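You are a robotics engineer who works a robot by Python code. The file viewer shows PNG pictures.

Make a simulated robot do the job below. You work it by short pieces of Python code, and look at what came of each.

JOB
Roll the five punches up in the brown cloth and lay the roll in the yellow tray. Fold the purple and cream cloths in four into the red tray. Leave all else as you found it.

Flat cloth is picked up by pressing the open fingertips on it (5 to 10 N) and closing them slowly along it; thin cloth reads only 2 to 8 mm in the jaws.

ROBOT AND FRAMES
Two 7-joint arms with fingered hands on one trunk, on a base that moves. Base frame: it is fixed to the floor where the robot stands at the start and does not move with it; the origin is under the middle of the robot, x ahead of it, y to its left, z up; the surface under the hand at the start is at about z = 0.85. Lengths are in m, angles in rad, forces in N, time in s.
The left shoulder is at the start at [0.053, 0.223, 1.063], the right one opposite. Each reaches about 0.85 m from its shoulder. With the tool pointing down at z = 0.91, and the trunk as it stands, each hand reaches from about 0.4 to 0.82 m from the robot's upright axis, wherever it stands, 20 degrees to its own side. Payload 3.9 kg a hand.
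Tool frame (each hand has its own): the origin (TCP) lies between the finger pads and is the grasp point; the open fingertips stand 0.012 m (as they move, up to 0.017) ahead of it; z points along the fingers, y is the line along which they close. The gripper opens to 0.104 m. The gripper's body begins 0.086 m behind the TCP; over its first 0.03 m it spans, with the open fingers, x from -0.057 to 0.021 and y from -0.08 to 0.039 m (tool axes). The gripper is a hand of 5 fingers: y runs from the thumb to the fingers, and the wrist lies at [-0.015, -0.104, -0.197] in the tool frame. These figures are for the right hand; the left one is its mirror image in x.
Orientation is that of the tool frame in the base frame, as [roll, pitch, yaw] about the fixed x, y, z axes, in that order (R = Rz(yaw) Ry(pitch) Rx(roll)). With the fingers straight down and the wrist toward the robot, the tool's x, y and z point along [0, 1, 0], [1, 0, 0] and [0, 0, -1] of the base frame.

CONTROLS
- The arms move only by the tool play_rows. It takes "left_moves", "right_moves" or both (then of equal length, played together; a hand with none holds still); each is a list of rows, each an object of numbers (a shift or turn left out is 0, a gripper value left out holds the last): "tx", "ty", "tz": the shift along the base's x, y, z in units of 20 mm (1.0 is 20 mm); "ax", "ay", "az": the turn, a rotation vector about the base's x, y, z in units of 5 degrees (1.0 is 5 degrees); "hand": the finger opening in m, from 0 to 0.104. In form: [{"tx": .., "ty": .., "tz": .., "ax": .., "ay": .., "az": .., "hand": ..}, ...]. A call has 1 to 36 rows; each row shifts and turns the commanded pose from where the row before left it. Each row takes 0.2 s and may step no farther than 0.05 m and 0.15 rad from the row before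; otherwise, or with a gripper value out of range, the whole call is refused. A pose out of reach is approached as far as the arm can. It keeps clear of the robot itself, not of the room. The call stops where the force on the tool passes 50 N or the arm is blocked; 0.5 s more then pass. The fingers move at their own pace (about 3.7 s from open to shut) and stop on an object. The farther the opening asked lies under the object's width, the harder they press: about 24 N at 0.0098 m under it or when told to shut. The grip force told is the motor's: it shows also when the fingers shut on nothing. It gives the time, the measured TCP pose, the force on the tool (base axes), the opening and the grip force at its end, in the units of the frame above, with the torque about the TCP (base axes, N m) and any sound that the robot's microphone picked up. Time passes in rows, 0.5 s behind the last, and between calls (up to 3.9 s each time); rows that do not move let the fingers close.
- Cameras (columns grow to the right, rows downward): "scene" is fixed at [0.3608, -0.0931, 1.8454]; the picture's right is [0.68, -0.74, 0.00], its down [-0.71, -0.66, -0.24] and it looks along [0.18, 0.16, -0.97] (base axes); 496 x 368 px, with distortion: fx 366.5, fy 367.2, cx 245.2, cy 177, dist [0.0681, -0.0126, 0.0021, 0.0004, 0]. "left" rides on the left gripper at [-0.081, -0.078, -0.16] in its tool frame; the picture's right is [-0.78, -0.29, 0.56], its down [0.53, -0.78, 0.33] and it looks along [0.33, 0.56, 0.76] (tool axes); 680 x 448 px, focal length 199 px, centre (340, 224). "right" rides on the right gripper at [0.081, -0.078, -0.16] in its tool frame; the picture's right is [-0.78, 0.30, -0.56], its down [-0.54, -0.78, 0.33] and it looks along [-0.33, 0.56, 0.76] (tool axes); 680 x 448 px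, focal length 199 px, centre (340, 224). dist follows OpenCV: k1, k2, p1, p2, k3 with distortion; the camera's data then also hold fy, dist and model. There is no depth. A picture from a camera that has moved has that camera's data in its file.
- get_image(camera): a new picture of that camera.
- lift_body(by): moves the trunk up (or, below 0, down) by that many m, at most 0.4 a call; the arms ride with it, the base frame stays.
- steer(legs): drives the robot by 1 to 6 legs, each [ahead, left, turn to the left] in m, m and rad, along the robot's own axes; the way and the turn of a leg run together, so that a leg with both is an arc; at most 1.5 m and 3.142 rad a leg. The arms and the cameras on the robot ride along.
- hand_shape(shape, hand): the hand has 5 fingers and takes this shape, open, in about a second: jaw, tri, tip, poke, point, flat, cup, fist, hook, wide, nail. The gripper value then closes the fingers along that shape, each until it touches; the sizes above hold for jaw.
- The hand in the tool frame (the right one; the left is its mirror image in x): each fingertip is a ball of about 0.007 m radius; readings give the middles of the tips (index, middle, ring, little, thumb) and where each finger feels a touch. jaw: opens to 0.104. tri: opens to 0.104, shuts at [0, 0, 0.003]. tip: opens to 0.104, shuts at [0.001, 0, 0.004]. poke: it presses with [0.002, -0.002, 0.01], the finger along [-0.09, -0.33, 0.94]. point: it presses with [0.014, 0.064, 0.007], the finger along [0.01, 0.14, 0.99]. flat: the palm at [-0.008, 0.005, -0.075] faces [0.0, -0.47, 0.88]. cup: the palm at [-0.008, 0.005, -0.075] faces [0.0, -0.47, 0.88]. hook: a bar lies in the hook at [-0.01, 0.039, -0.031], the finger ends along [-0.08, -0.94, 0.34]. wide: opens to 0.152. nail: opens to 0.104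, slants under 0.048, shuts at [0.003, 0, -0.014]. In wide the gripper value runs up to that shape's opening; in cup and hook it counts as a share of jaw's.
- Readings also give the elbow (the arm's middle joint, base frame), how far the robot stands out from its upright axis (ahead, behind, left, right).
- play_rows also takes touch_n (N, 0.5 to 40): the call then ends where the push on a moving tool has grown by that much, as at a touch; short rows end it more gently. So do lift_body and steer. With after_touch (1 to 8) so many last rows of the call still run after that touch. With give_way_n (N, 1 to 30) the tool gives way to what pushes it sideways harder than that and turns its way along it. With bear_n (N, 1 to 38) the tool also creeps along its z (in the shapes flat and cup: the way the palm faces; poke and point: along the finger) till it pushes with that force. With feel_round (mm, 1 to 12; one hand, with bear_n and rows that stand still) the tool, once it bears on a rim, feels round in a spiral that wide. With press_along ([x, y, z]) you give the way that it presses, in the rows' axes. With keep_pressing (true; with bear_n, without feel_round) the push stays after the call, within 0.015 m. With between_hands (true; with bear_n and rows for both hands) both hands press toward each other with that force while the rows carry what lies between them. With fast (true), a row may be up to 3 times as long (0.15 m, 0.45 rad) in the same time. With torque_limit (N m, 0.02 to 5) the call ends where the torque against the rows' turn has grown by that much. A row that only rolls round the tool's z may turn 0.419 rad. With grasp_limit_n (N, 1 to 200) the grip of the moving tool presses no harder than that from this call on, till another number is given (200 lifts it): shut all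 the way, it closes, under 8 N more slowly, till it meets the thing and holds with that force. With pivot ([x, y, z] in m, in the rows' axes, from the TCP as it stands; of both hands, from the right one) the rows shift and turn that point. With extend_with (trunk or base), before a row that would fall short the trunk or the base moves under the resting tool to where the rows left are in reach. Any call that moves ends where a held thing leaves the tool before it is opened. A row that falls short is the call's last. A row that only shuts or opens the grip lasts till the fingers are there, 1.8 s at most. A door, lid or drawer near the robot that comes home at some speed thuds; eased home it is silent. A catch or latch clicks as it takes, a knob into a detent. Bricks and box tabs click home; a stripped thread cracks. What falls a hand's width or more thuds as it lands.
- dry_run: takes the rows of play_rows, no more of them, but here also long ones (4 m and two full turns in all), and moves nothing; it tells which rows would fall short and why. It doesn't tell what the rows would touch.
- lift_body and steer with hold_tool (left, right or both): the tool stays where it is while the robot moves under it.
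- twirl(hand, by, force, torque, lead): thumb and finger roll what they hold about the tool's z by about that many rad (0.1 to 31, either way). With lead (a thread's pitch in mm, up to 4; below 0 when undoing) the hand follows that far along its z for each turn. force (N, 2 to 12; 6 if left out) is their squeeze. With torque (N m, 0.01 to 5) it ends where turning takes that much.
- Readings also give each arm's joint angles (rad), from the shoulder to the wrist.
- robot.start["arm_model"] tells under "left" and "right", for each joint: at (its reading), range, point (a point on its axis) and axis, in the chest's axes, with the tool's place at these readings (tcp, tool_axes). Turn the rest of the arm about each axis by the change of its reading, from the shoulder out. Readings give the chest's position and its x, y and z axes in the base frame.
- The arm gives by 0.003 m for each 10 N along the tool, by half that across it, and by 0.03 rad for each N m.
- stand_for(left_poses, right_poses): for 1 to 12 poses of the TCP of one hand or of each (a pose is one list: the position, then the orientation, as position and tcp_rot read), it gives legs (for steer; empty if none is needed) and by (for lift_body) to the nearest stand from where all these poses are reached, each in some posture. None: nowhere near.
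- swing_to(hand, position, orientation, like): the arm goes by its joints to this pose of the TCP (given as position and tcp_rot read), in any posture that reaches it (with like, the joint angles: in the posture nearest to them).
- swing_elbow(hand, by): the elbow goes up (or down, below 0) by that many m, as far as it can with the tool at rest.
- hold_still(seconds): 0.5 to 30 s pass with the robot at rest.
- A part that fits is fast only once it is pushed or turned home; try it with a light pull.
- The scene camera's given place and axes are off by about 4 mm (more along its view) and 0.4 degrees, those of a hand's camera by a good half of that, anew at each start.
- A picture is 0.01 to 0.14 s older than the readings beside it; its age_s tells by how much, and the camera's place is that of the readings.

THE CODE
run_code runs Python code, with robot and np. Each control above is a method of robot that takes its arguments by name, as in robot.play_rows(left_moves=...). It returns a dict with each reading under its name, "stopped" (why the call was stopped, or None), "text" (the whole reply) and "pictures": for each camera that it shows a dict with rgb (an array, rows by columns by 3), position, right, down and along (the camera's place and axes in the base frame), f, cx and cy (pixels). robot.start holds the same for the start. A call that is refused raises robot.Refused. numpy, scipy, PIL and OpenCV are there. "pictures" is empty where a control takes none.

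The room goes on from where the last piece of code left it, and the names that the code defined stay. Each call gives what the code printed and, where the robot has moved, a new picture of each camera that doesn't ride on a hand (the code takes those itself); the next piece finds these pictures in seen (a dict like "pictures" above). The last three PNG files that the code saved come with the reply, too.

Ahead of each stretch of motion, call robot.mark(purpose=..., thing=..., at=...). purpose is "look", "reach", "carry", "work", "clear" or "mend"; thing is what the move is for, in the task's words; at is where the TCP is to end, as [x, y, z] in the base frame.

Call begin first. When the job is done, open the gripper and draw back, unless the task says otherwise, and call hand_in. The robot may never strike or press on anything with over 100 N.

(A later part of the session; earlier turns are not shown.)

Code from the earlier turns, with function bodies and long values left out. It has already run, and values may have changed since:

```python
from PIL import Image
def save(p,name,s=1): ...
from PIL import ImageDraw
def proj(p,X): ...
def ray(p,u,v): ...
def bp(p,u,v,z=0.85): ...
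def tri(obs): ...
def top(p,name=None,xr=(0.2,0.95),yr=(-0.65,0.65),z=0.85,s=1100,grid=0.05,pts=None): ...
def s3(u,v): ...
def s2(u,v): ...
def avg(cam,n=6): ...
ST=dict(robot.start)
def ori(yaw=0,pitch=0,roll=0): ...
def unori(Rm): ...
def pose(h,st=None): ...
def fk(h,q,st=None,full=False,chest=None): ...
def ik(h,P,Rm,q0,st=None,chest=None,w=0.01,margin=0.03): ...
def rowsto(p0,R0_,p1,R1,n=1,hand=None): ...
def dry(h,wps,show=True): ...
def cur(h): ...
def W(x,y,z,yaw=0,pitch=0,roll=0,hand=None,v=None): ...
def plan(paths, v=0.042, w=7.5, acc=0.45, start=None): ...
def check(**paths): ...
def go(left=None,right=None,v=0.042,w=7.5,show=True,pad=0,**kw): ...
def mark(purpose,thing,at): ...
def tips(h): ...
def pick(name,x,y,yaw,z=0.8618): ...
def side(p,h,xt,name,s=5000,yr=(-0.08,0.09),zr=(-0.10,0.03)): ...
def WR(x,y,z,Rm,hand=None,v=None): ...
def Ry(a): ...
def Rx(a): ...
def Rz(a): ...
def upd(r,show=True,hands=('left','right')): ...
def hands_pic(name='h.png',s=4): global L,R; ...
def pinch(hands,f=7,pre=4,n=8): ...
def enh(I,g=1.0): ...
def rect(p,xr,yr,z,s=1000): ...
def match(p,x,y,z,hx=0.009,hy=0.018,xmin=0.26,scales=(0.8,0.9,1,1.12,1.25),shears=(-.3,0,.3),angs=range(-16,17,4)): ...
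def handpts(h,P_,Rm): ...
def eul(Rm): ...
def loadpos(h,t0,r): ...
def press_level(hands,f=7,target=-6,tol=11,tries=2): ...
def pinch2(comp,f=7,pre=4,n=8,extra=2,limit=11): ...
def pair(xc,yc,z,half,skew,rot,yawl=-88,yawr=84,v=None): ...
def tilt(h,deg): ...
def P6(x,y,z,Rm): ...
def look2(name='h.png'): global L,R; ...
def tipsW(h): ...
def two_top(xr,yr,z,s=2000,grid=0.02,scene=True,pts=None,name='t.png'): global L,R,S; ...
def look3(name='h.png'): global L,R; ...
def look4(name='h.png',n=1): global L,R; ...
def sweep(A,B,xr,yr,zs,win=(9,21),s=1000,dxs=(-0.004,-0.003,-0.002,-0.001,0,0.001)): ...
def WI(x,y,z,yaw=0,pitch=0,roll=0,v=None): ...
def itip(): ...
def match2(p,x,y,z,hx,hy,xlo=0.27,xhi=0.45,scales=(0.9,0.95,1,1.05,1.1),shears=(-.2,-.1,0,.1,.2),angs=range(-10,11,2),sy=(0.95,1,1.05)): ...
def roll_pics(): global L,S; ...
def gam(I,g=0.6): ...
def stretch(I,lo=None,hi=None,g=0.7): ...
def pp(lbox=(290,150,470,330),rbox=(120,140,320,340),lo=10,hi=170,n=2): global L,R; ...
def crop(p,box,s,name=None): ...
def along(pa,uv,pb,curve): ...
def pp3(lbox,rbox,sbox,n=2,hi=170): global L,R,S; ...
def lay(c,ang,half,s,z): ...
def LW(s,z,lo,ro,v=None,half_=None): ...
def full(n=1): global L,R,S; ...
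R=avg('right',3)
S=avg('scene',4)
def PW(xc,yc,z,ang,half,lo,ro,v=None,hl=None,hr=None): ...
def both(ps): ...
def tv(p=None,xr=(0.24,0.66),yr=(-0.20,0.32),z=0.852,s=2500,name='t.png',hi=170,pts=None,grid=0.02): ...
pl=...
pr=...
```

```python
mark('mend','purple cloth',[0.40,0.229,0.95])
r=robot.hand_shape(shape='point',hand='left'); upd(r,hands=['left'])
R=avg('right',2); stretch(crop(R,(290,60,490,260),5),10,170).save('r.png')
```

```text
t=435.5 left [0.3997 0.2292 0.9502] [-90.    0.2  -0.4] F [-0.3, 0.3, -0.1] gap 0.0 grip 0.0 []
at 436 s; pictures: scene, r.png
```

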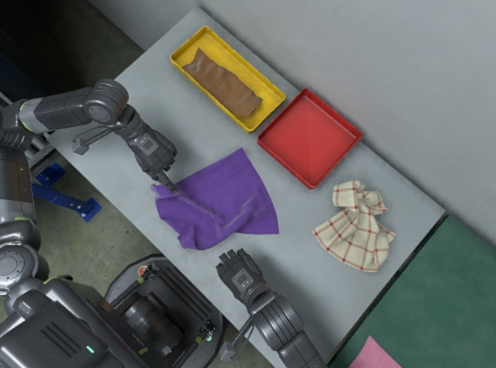

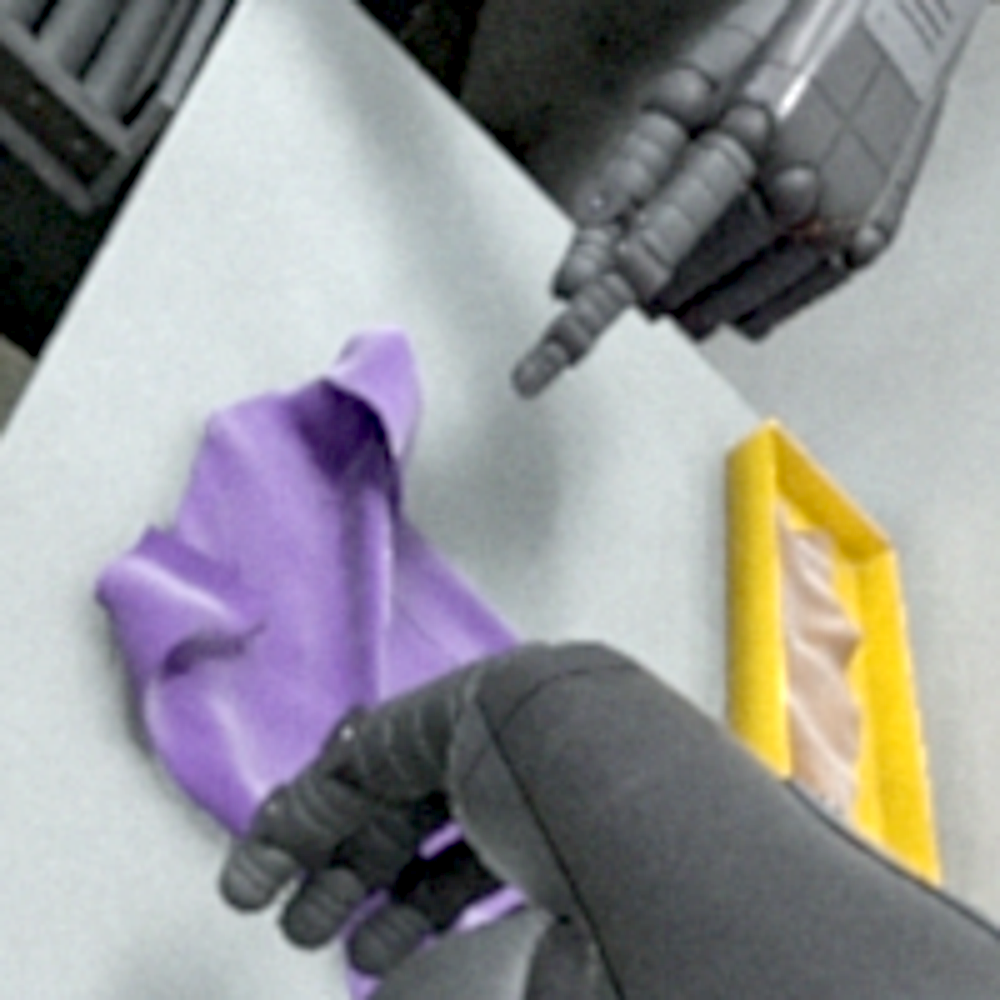

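```python
r=robot.hand_shape(shape='jaw',hand='left'); upd(r,hands=['left'])
L,R,S=avg('left',3),avg('right',3),avg('scene',6)
ims=[tv(p,(0.27,0.65),(-0.14,0.26),0.852,1800,None) for p in (L,R,S)]
w,h_=ims[0].size; I=Image.new('RGB',(2*w,2*h_))
for i,im in enumerate(ims): I.paste(im,((i%2)*w,(i//2)*h_))
I.save('t.png')
```

```text
t=436.4 left [0.3997 0.2292 0.95  ] [-90.    0.2  -0.4] F [-0.3, 0.0, 0.0] gap 0.0983 grip 0.0 []
at 436 s; pictures: scene, t.png
```

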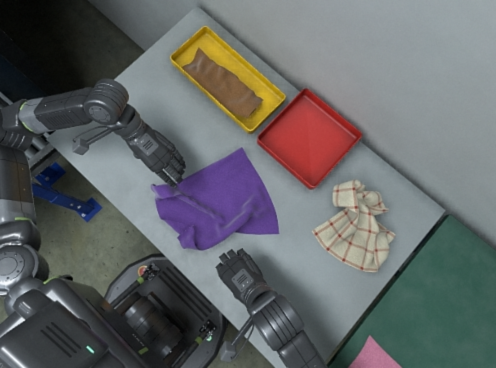

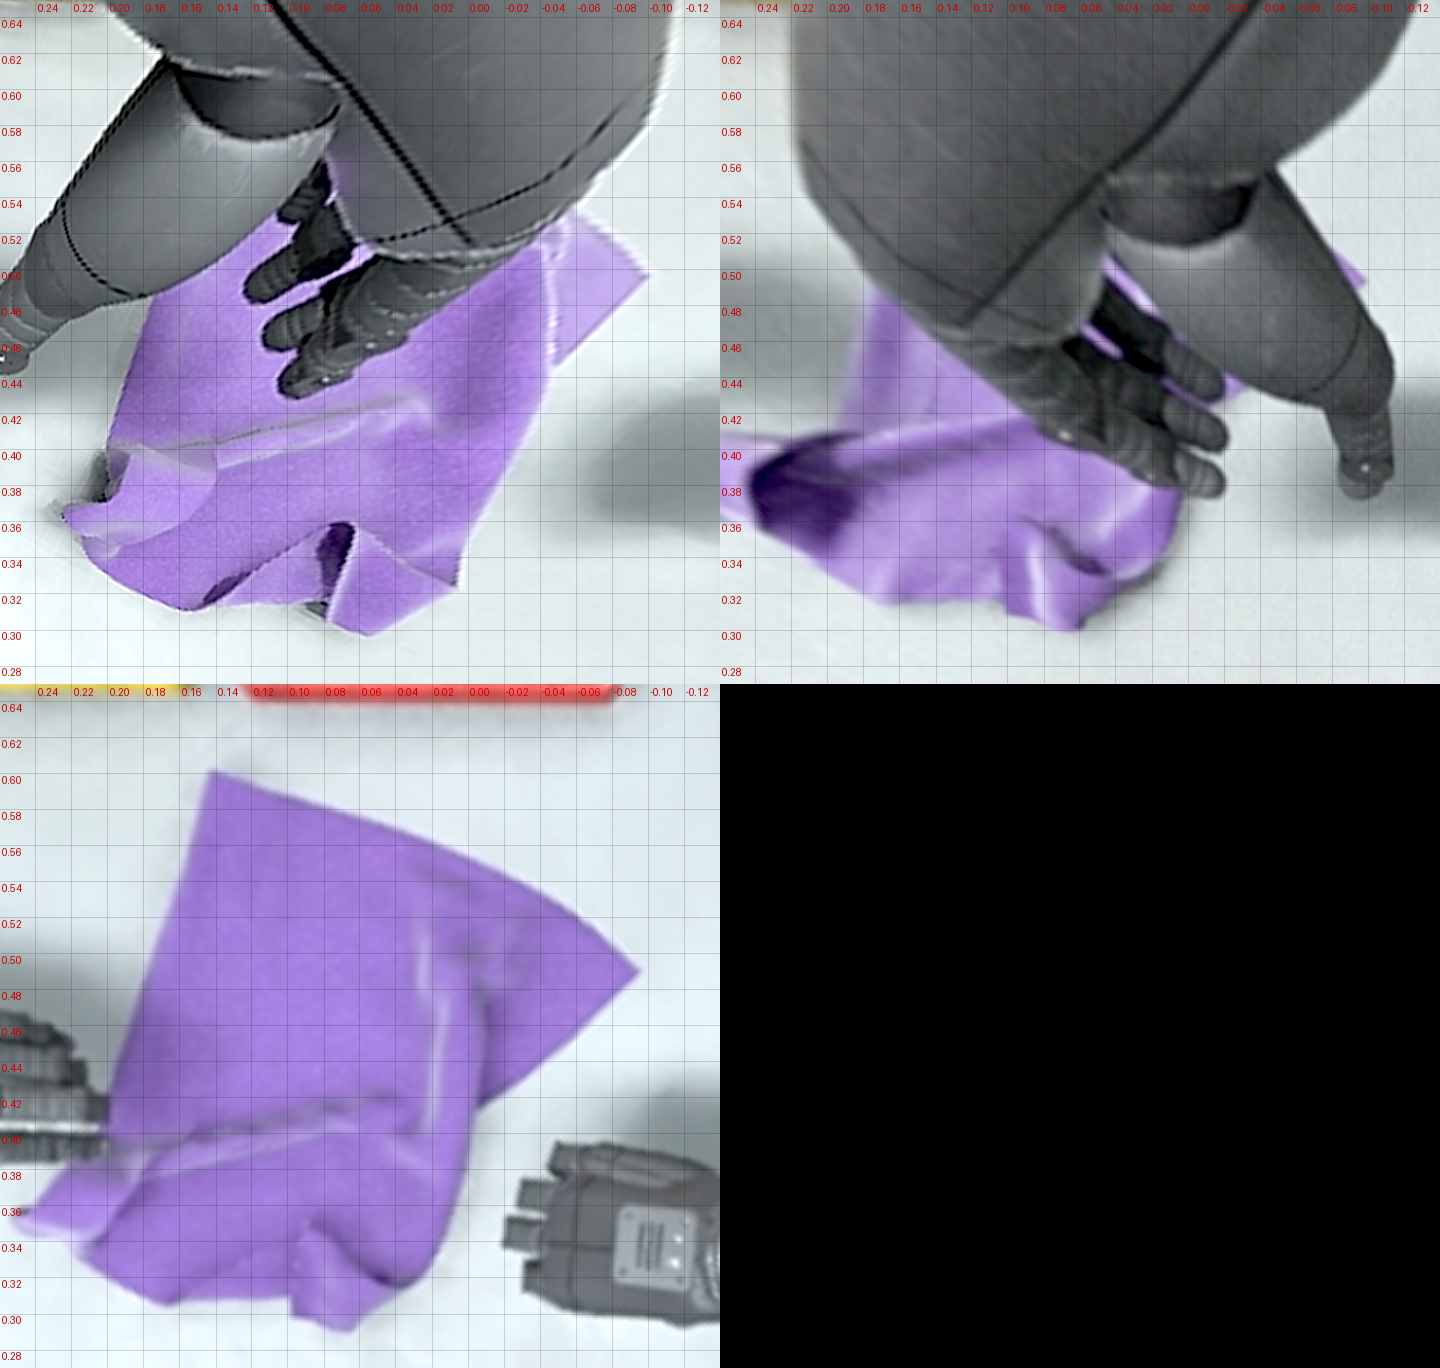

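```python
pl=[W(0.44,0.19,0.925,-45,0,0,hand=0.04),W(0.456,0.168,0.885,-16,-0.6,0),W(0.456,0.168,0.8645,-16,-0.6,0,v=0.008)]
pr=[W(0.42,-0.08,0.935,10,0,0,hand=0.03),W(0.456,-0.036,0.89,-43,-0.6,0),W(0.456,-0.034,0.8645,-43,-0.6,0)]
if check(left=pl,right=pr):
    mark('mend','purple cloth',[0.458,-0.088,0.863])
    r=go(pl,pr,w=9)
    if not r['stopped']:
        n=8
        r=robot.play_rows(left_moves=[{} for i in range(n+3)],right_moves=[{},{},{}]+[dict(tx=0.002/0.02/n,ty=-0.054/0.02/n,az=25/5/n) for i in range(n)],bear_n=4); upd(r)
def tv3(xr=(0.27,0.65),yr=(-0.14,0.26),z=0.852,s=1800,hi=170,n=3,pts=None):
    global L,R,S
    L,R,S=avg('left',n),avg('right',n),avg('scene',2*n)
    if pts is None: pts=[q for h in ('left','right') for q in tipsW(h)]
    ims=[tv(p,xr,yr,z,s,None,hi,pts) for p in (L,R,S)]
    w,h_=ims[0].size; I=Image.new('RGB',(2*w,2*h_))
    for i,im in enumerate(ims): I.paste(im,((i%2)*w,(i//2)*h_))
    I.save('t.png')
tv3()
```

```text
22 rows: every row is in reach
 t=441.6 left [0.4559 0.1687 0.8639] [-16.1  -0.6  -0.1] F [-0.1, -0.2, 0.0] gap 0.0389 grip 0.0 []
 t=441.6 right [ 0.4561 -0.0338  0.8645] [-42.7  -0.4  -0.2] F [0.0, 0.3, 0.0] gap 0.0315 grip 0.0 []
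 t=444.4 left [0.4556 0.1681 0.8625] [-16.2  -0.6  -0.1] F [0.0, 0.0, 3.6] gap 0.0403 grip 0.1 []
 t=444.4 right [ 0.4577 -0.0872  0.8627] [-18.1  -0.6   0. ] F [-0.3, 1.1, 3.1] gap 0.0315 grip 0.0 []
at 444 s; pictures: scene, t.png
```

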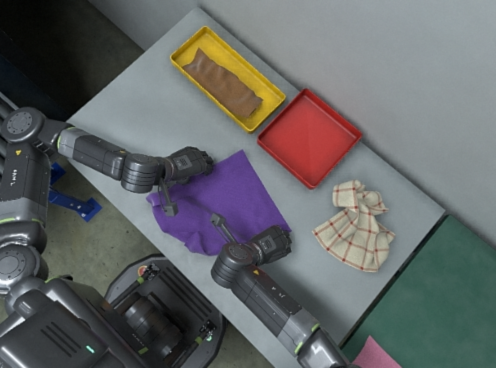

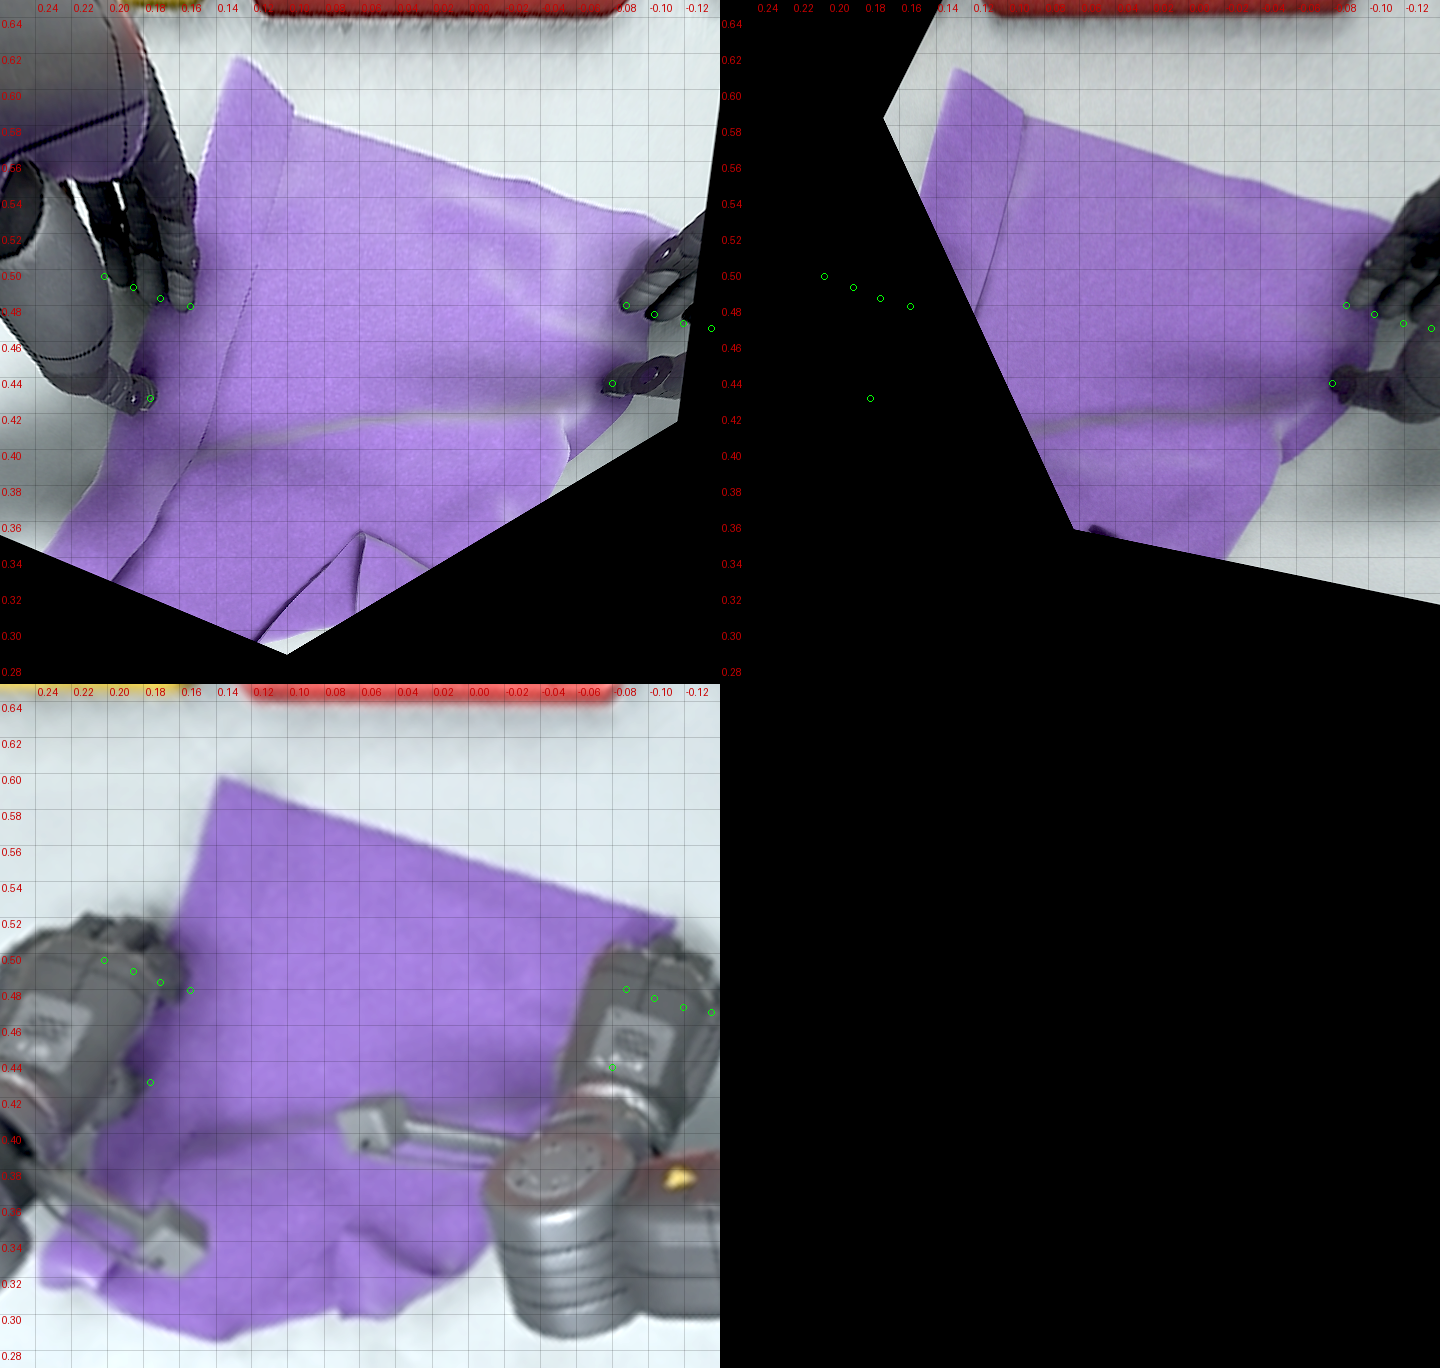

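```python
mark('mend','purple cloth',[0.468,0.208,0.863])
r=go([W(0.455,0.165,0.878,-16,-0.6,0,v=0.01),W(0.451,0.151,0.877,-16,-0.6,0,v=0.01),W(0.451,0.150,0.8655,-16,-0.6,0,v=0.008)])
n=10; d=np.array([np.cos(np.radians(74)),np.sin(np.radians(74))])*0.062/0.02/n
r=robot.play_rows(left_moves=[{},{},{}]+[dict(tx=float(d[0]),ty=float(d[1])) for i in range(n)],right_moves=[{} for i in range(n+3)],bear_n=4); upd(r)
tv3((0.27,0.65),(-0.14,0.28),s=1700)
```

```text
t=445.9 left [0.4507 0.1502 0.864 ] [-15.6  -0.5  -0.1] F [-0.1, 0.0, -0.1] gap 0.0399 grip 0.1 []
 t=449.3 left [0.4677 0.2092 0.8623] [-15.7  -0.5  -0.2] F [-0.2, -1.5, 2.5] gap 0.042 grip 0.0 []
 t=449.3 right [ 0.4573 -0.0875  0.8627] [-18.1  -0.6  -0.1] F [0.2, 1.7, 2.6] gap 0.0307 grip 0.0 []
at 450 s; pictures: scene, t.png
```

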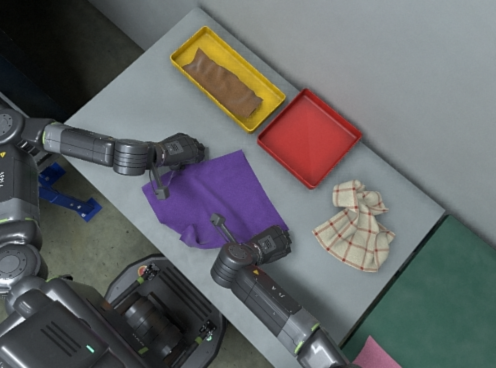

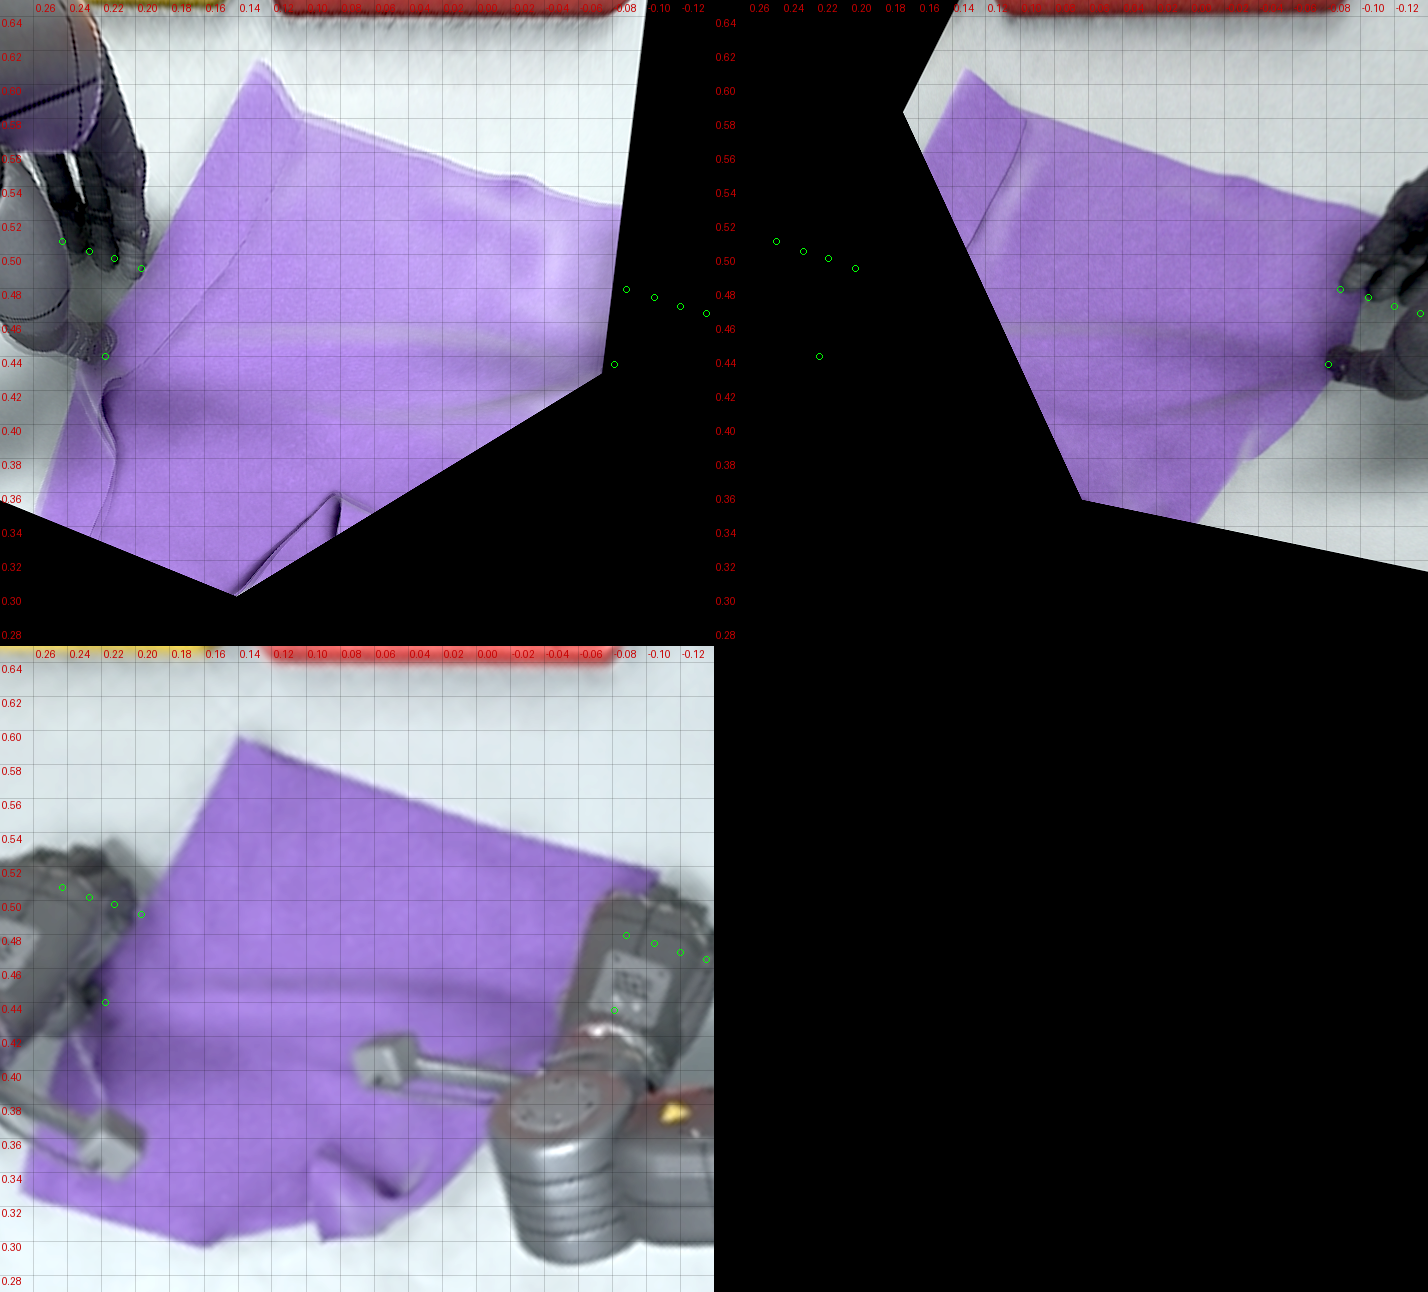

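```python
import inspect
full(4)
print(cur('left'),cur('right'))
```

```text
[  0.4677       0.2092       0.8623     -15.68540464  -0.49231885
  -0.22919158] [  0.4573      -0.0875       0.8627     -18.09258284  -0.60691313
  -0.11459799]
at 450 s; pictures: r.png, l.png, s.png
```

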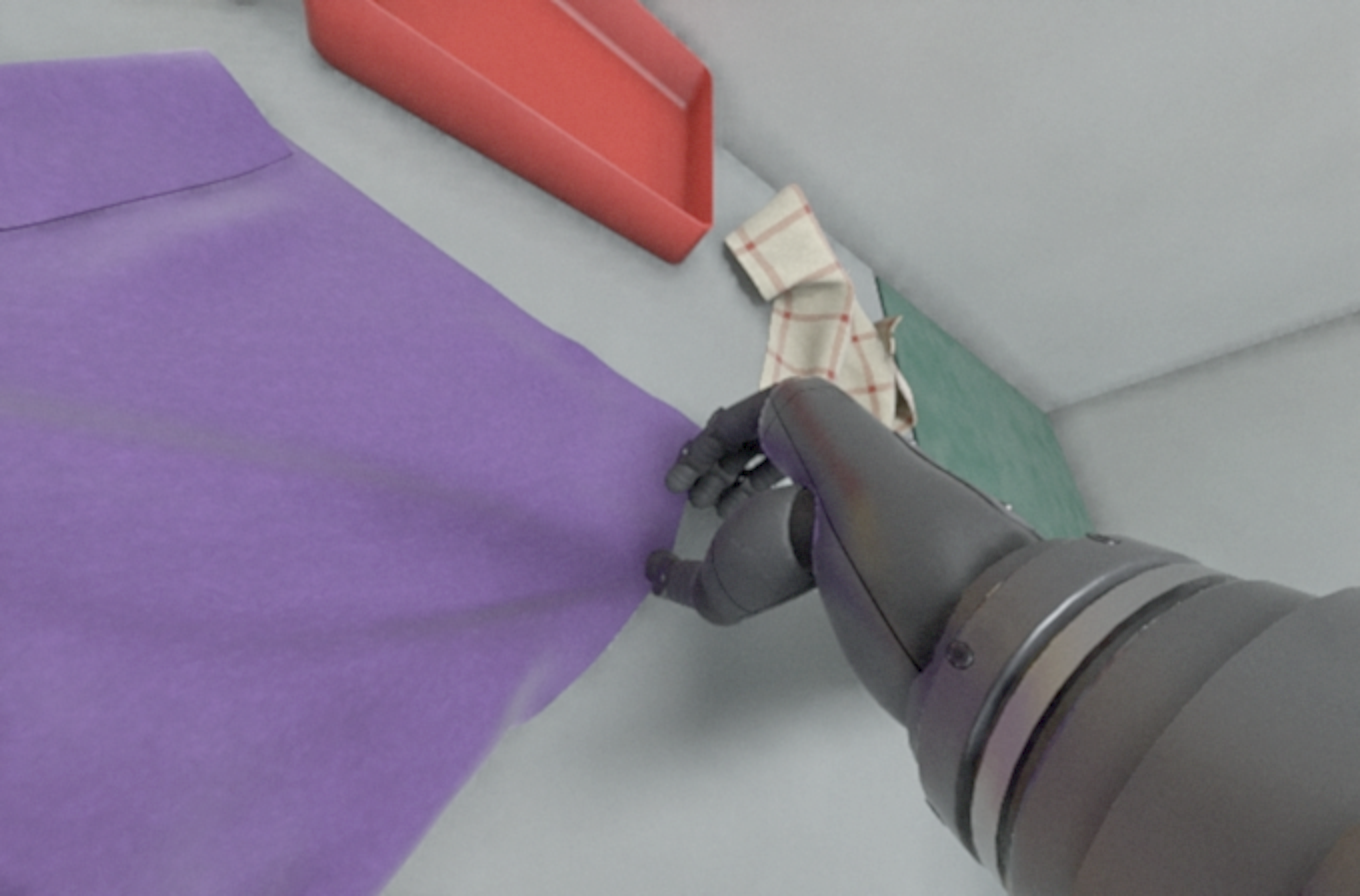

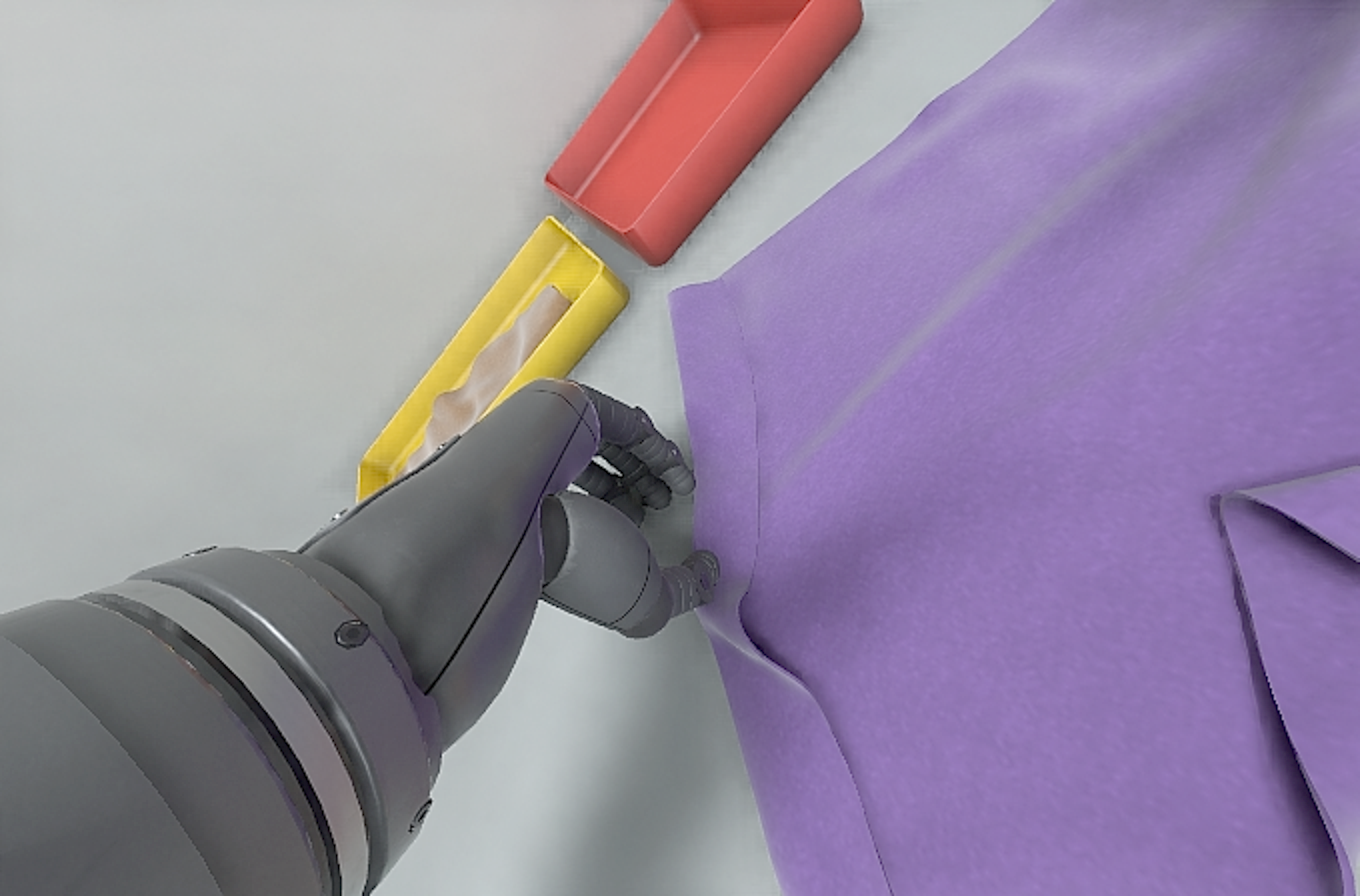

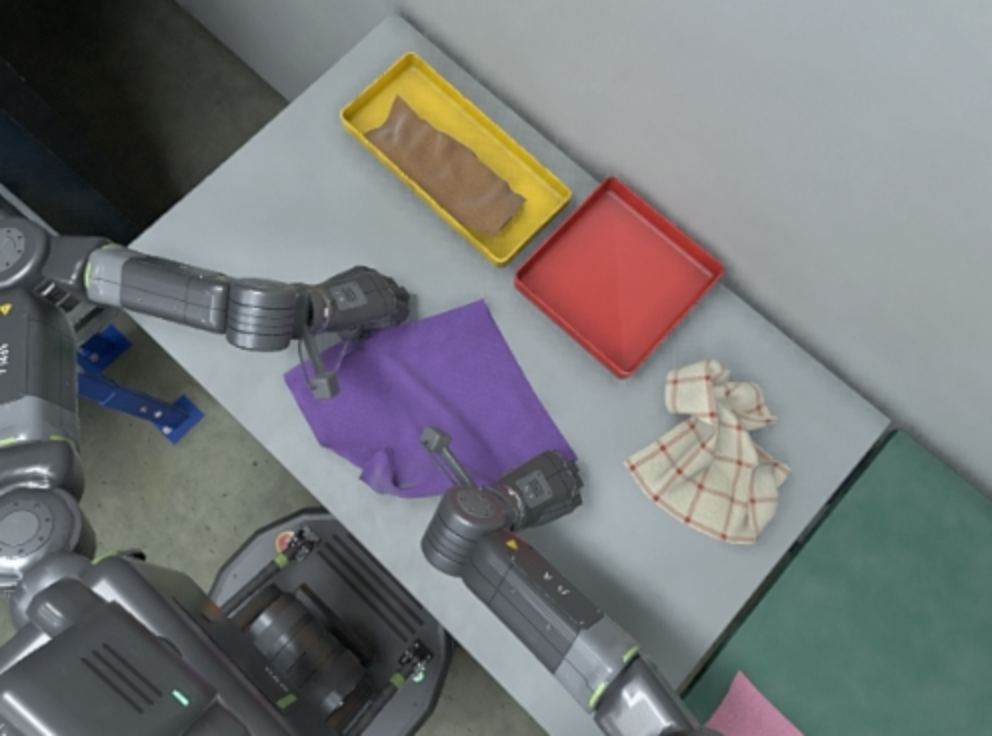

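```python
tv3((0.26,0.66),(-0.16,0.32),z=0.852,s=1800)
print(ST.get('left_force'),ST.get('right_force'))
print([k for k in ST.keys()])
```

```text
None None
['stopped', 'text', 'clock', 'left_position', 'left_tcp_rot', 'left_wrist_force', 'left_torque', 'left_finger_gap', 'left_gripper_force', 'left_shape', 'left_fingertips', 'left_joint angles', 'left_elbow', 'right_position', 'right_tcp_rot', 'right_wrist_force', 'right_torque', 'right_finger_gap', 'right_gripper_force', 'right_shape', 'right_fingertips', 'right_joint angles', 'right_elbow', 'trunk travel left (down, up)', 'robot x, y, heading', 'stands out', 'chest position', 'chest axes', 'pictures', 'arm_model', "left joints allow a turn about the tool's z of", "right joints allow a turn about the tool's z of", 'stopped in row 9 (left hand)', 'left_mean force', 'right_mean force', 'stopped in row 7 (left hand)', 'stopped in row 6 (left hand)', 'stopped in row 4 (left hand)', 'stopped in row 5 (left hand)', 'stopped in row 5 (right hand)', 'left_still pressing with', 'left hand out of reach, approached as far as the arm can', 'right_still pressing with']
at 450 s; pictures: t.png
```

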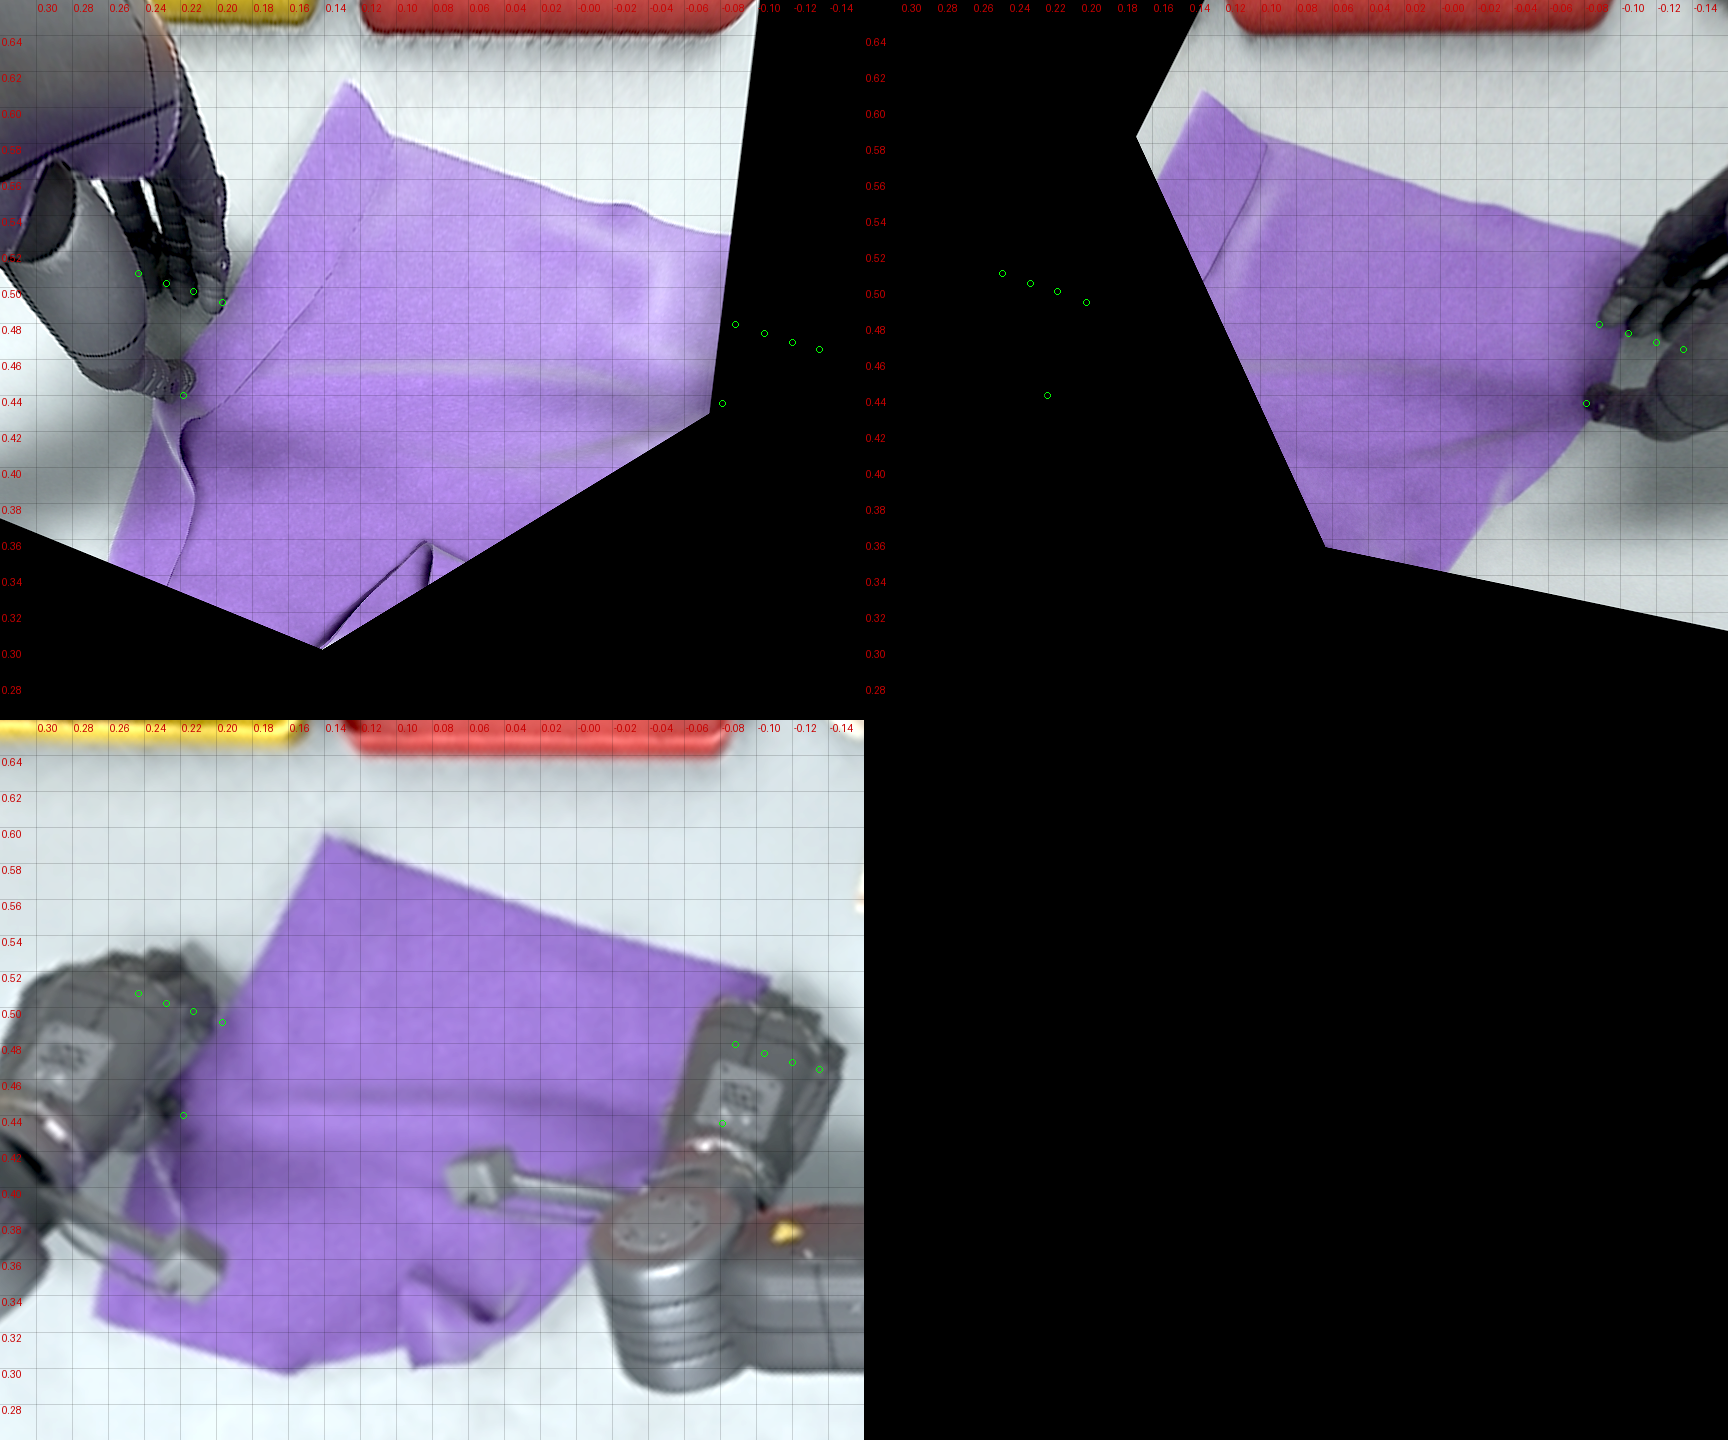

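```python
pl=[W(0.466,0.210,0.885,-18,-0.6,0,hand=0.04,v=0.02),W(0.40,0.195,0.91,-60,-0.6,0),W(0.32,0.16,0.905,-103,-0.6,0)]
pr=[W(0.457,-0.088,0.885,-16,-0.6,0,hand=0.04),W(0.51,-0.035,0.91,28,-0.6,0),W(0.552,0.037,0.905,72,-0.6,0)]
if check(left=pl,right=pr):
    mark('reach','purple cloth',[0.32,0.16,0.905])
    r=go(pl,pr)
    full(4)
```

```text
15 rows: every row is in reach
 t=453.5 left [0.3199 0.161  0.9042] [-103.    -0.7    0.5] F [0.0, -0.2, 0.1] gap 0.0401 grip 0.1 []
 t=453.5 right [0.552  0.0371 0.904 ] [72.1 -0.6  0.3] F [-0.2, 0.4, 0.0] gap 0.0395 grip 0.0 []
at 454 s; pictures: scene, r.png, l.png, s.png
```

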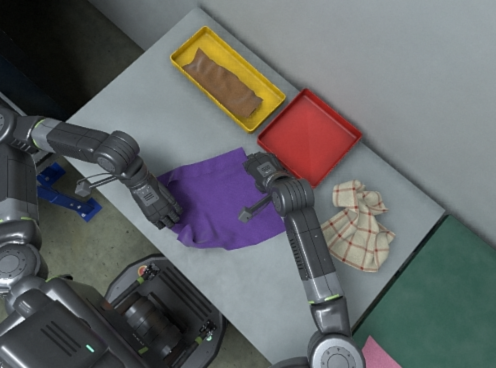

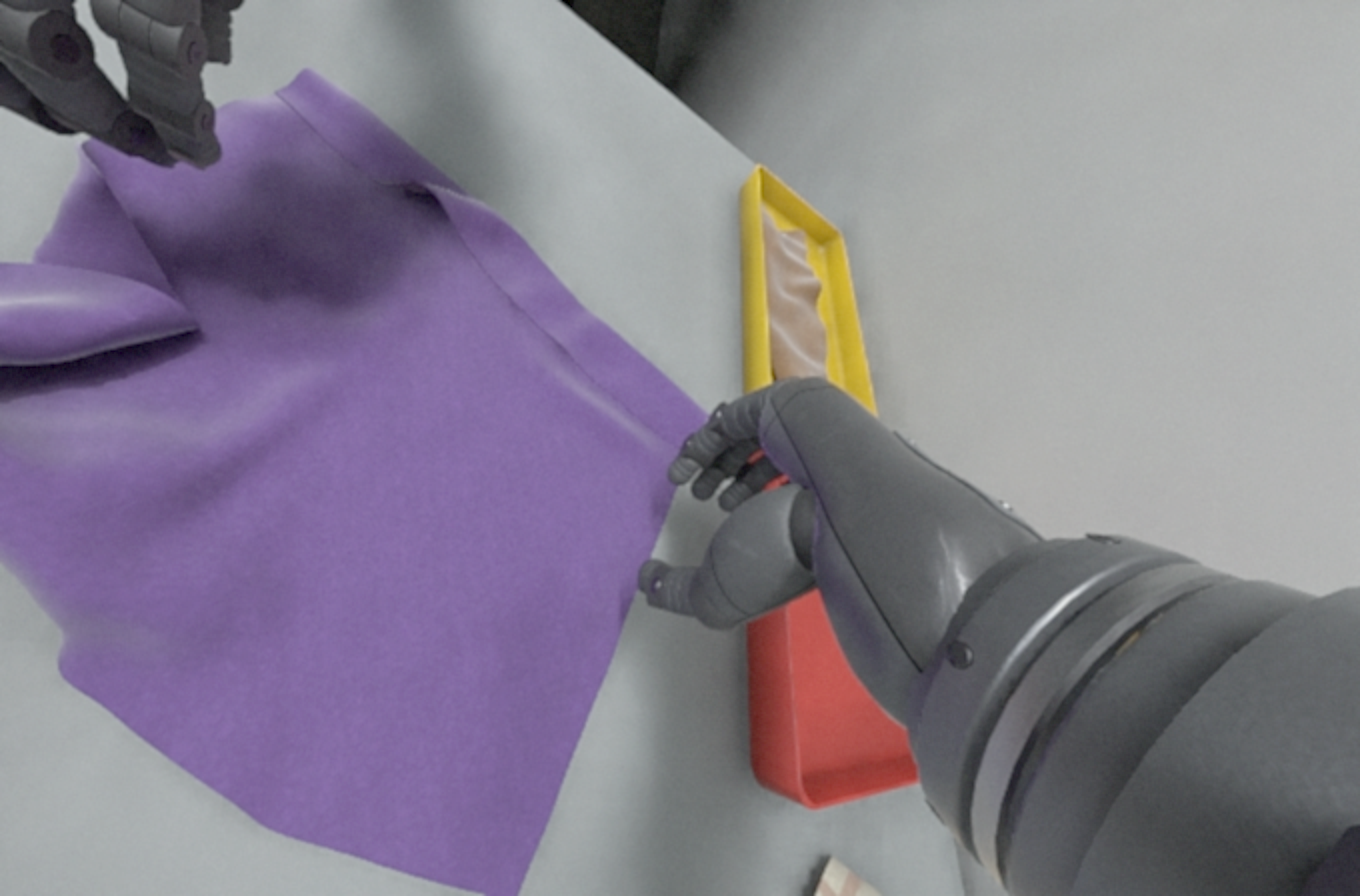

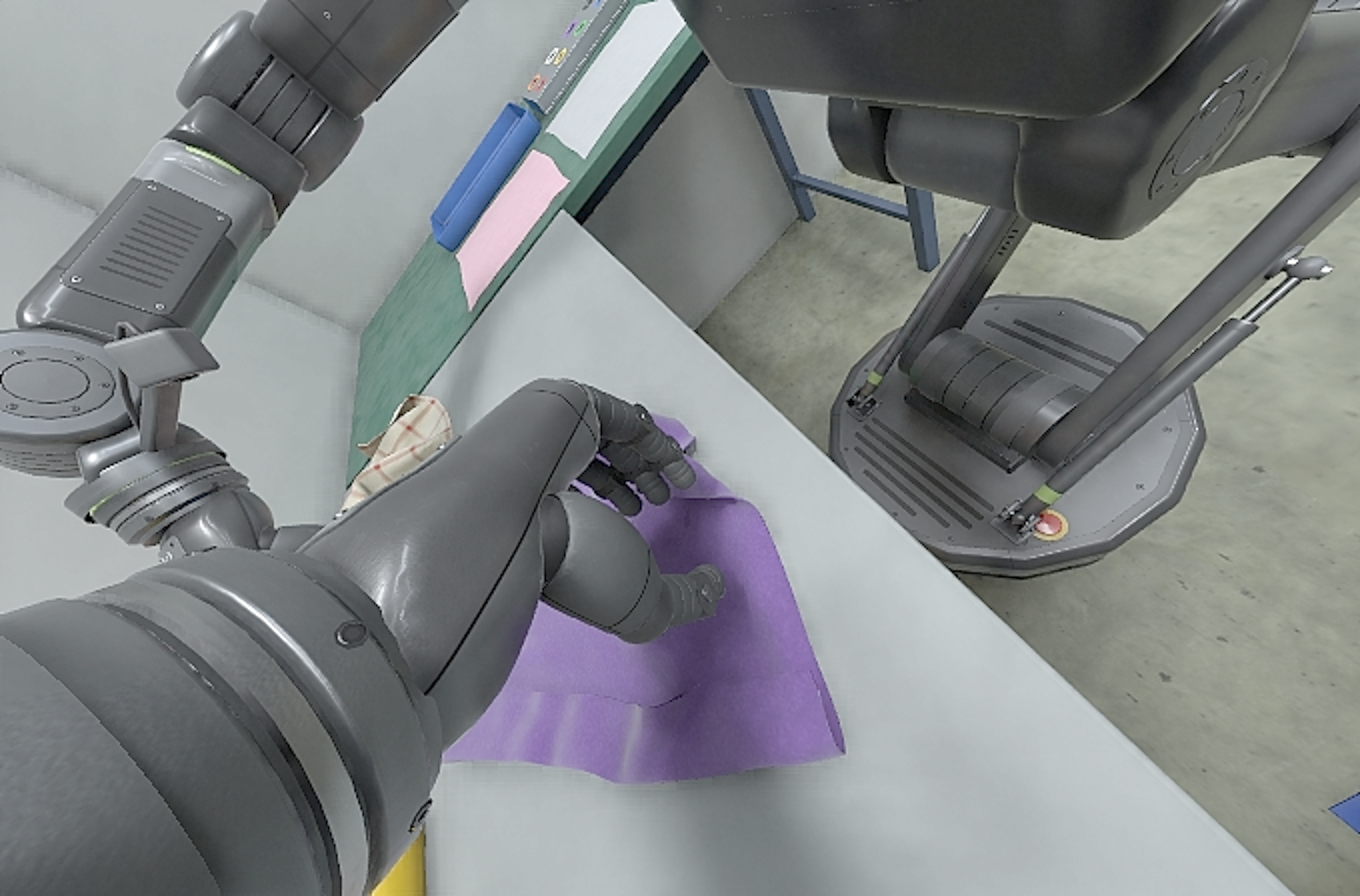

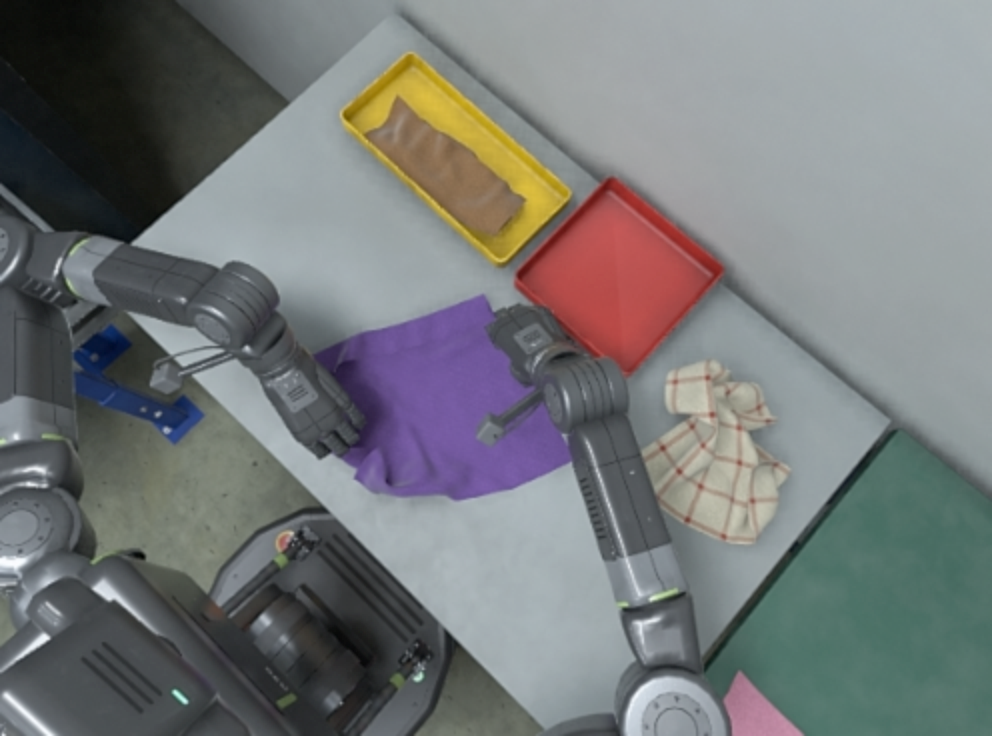

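```python
tv3((0.26,0.64),(-0.14,0.30),z=0.852,s=2000,n=4)
crop(L,(300,170,450,400),6,'a.png')
```

```text
at 454 s; pictures: t.png, a.png
```

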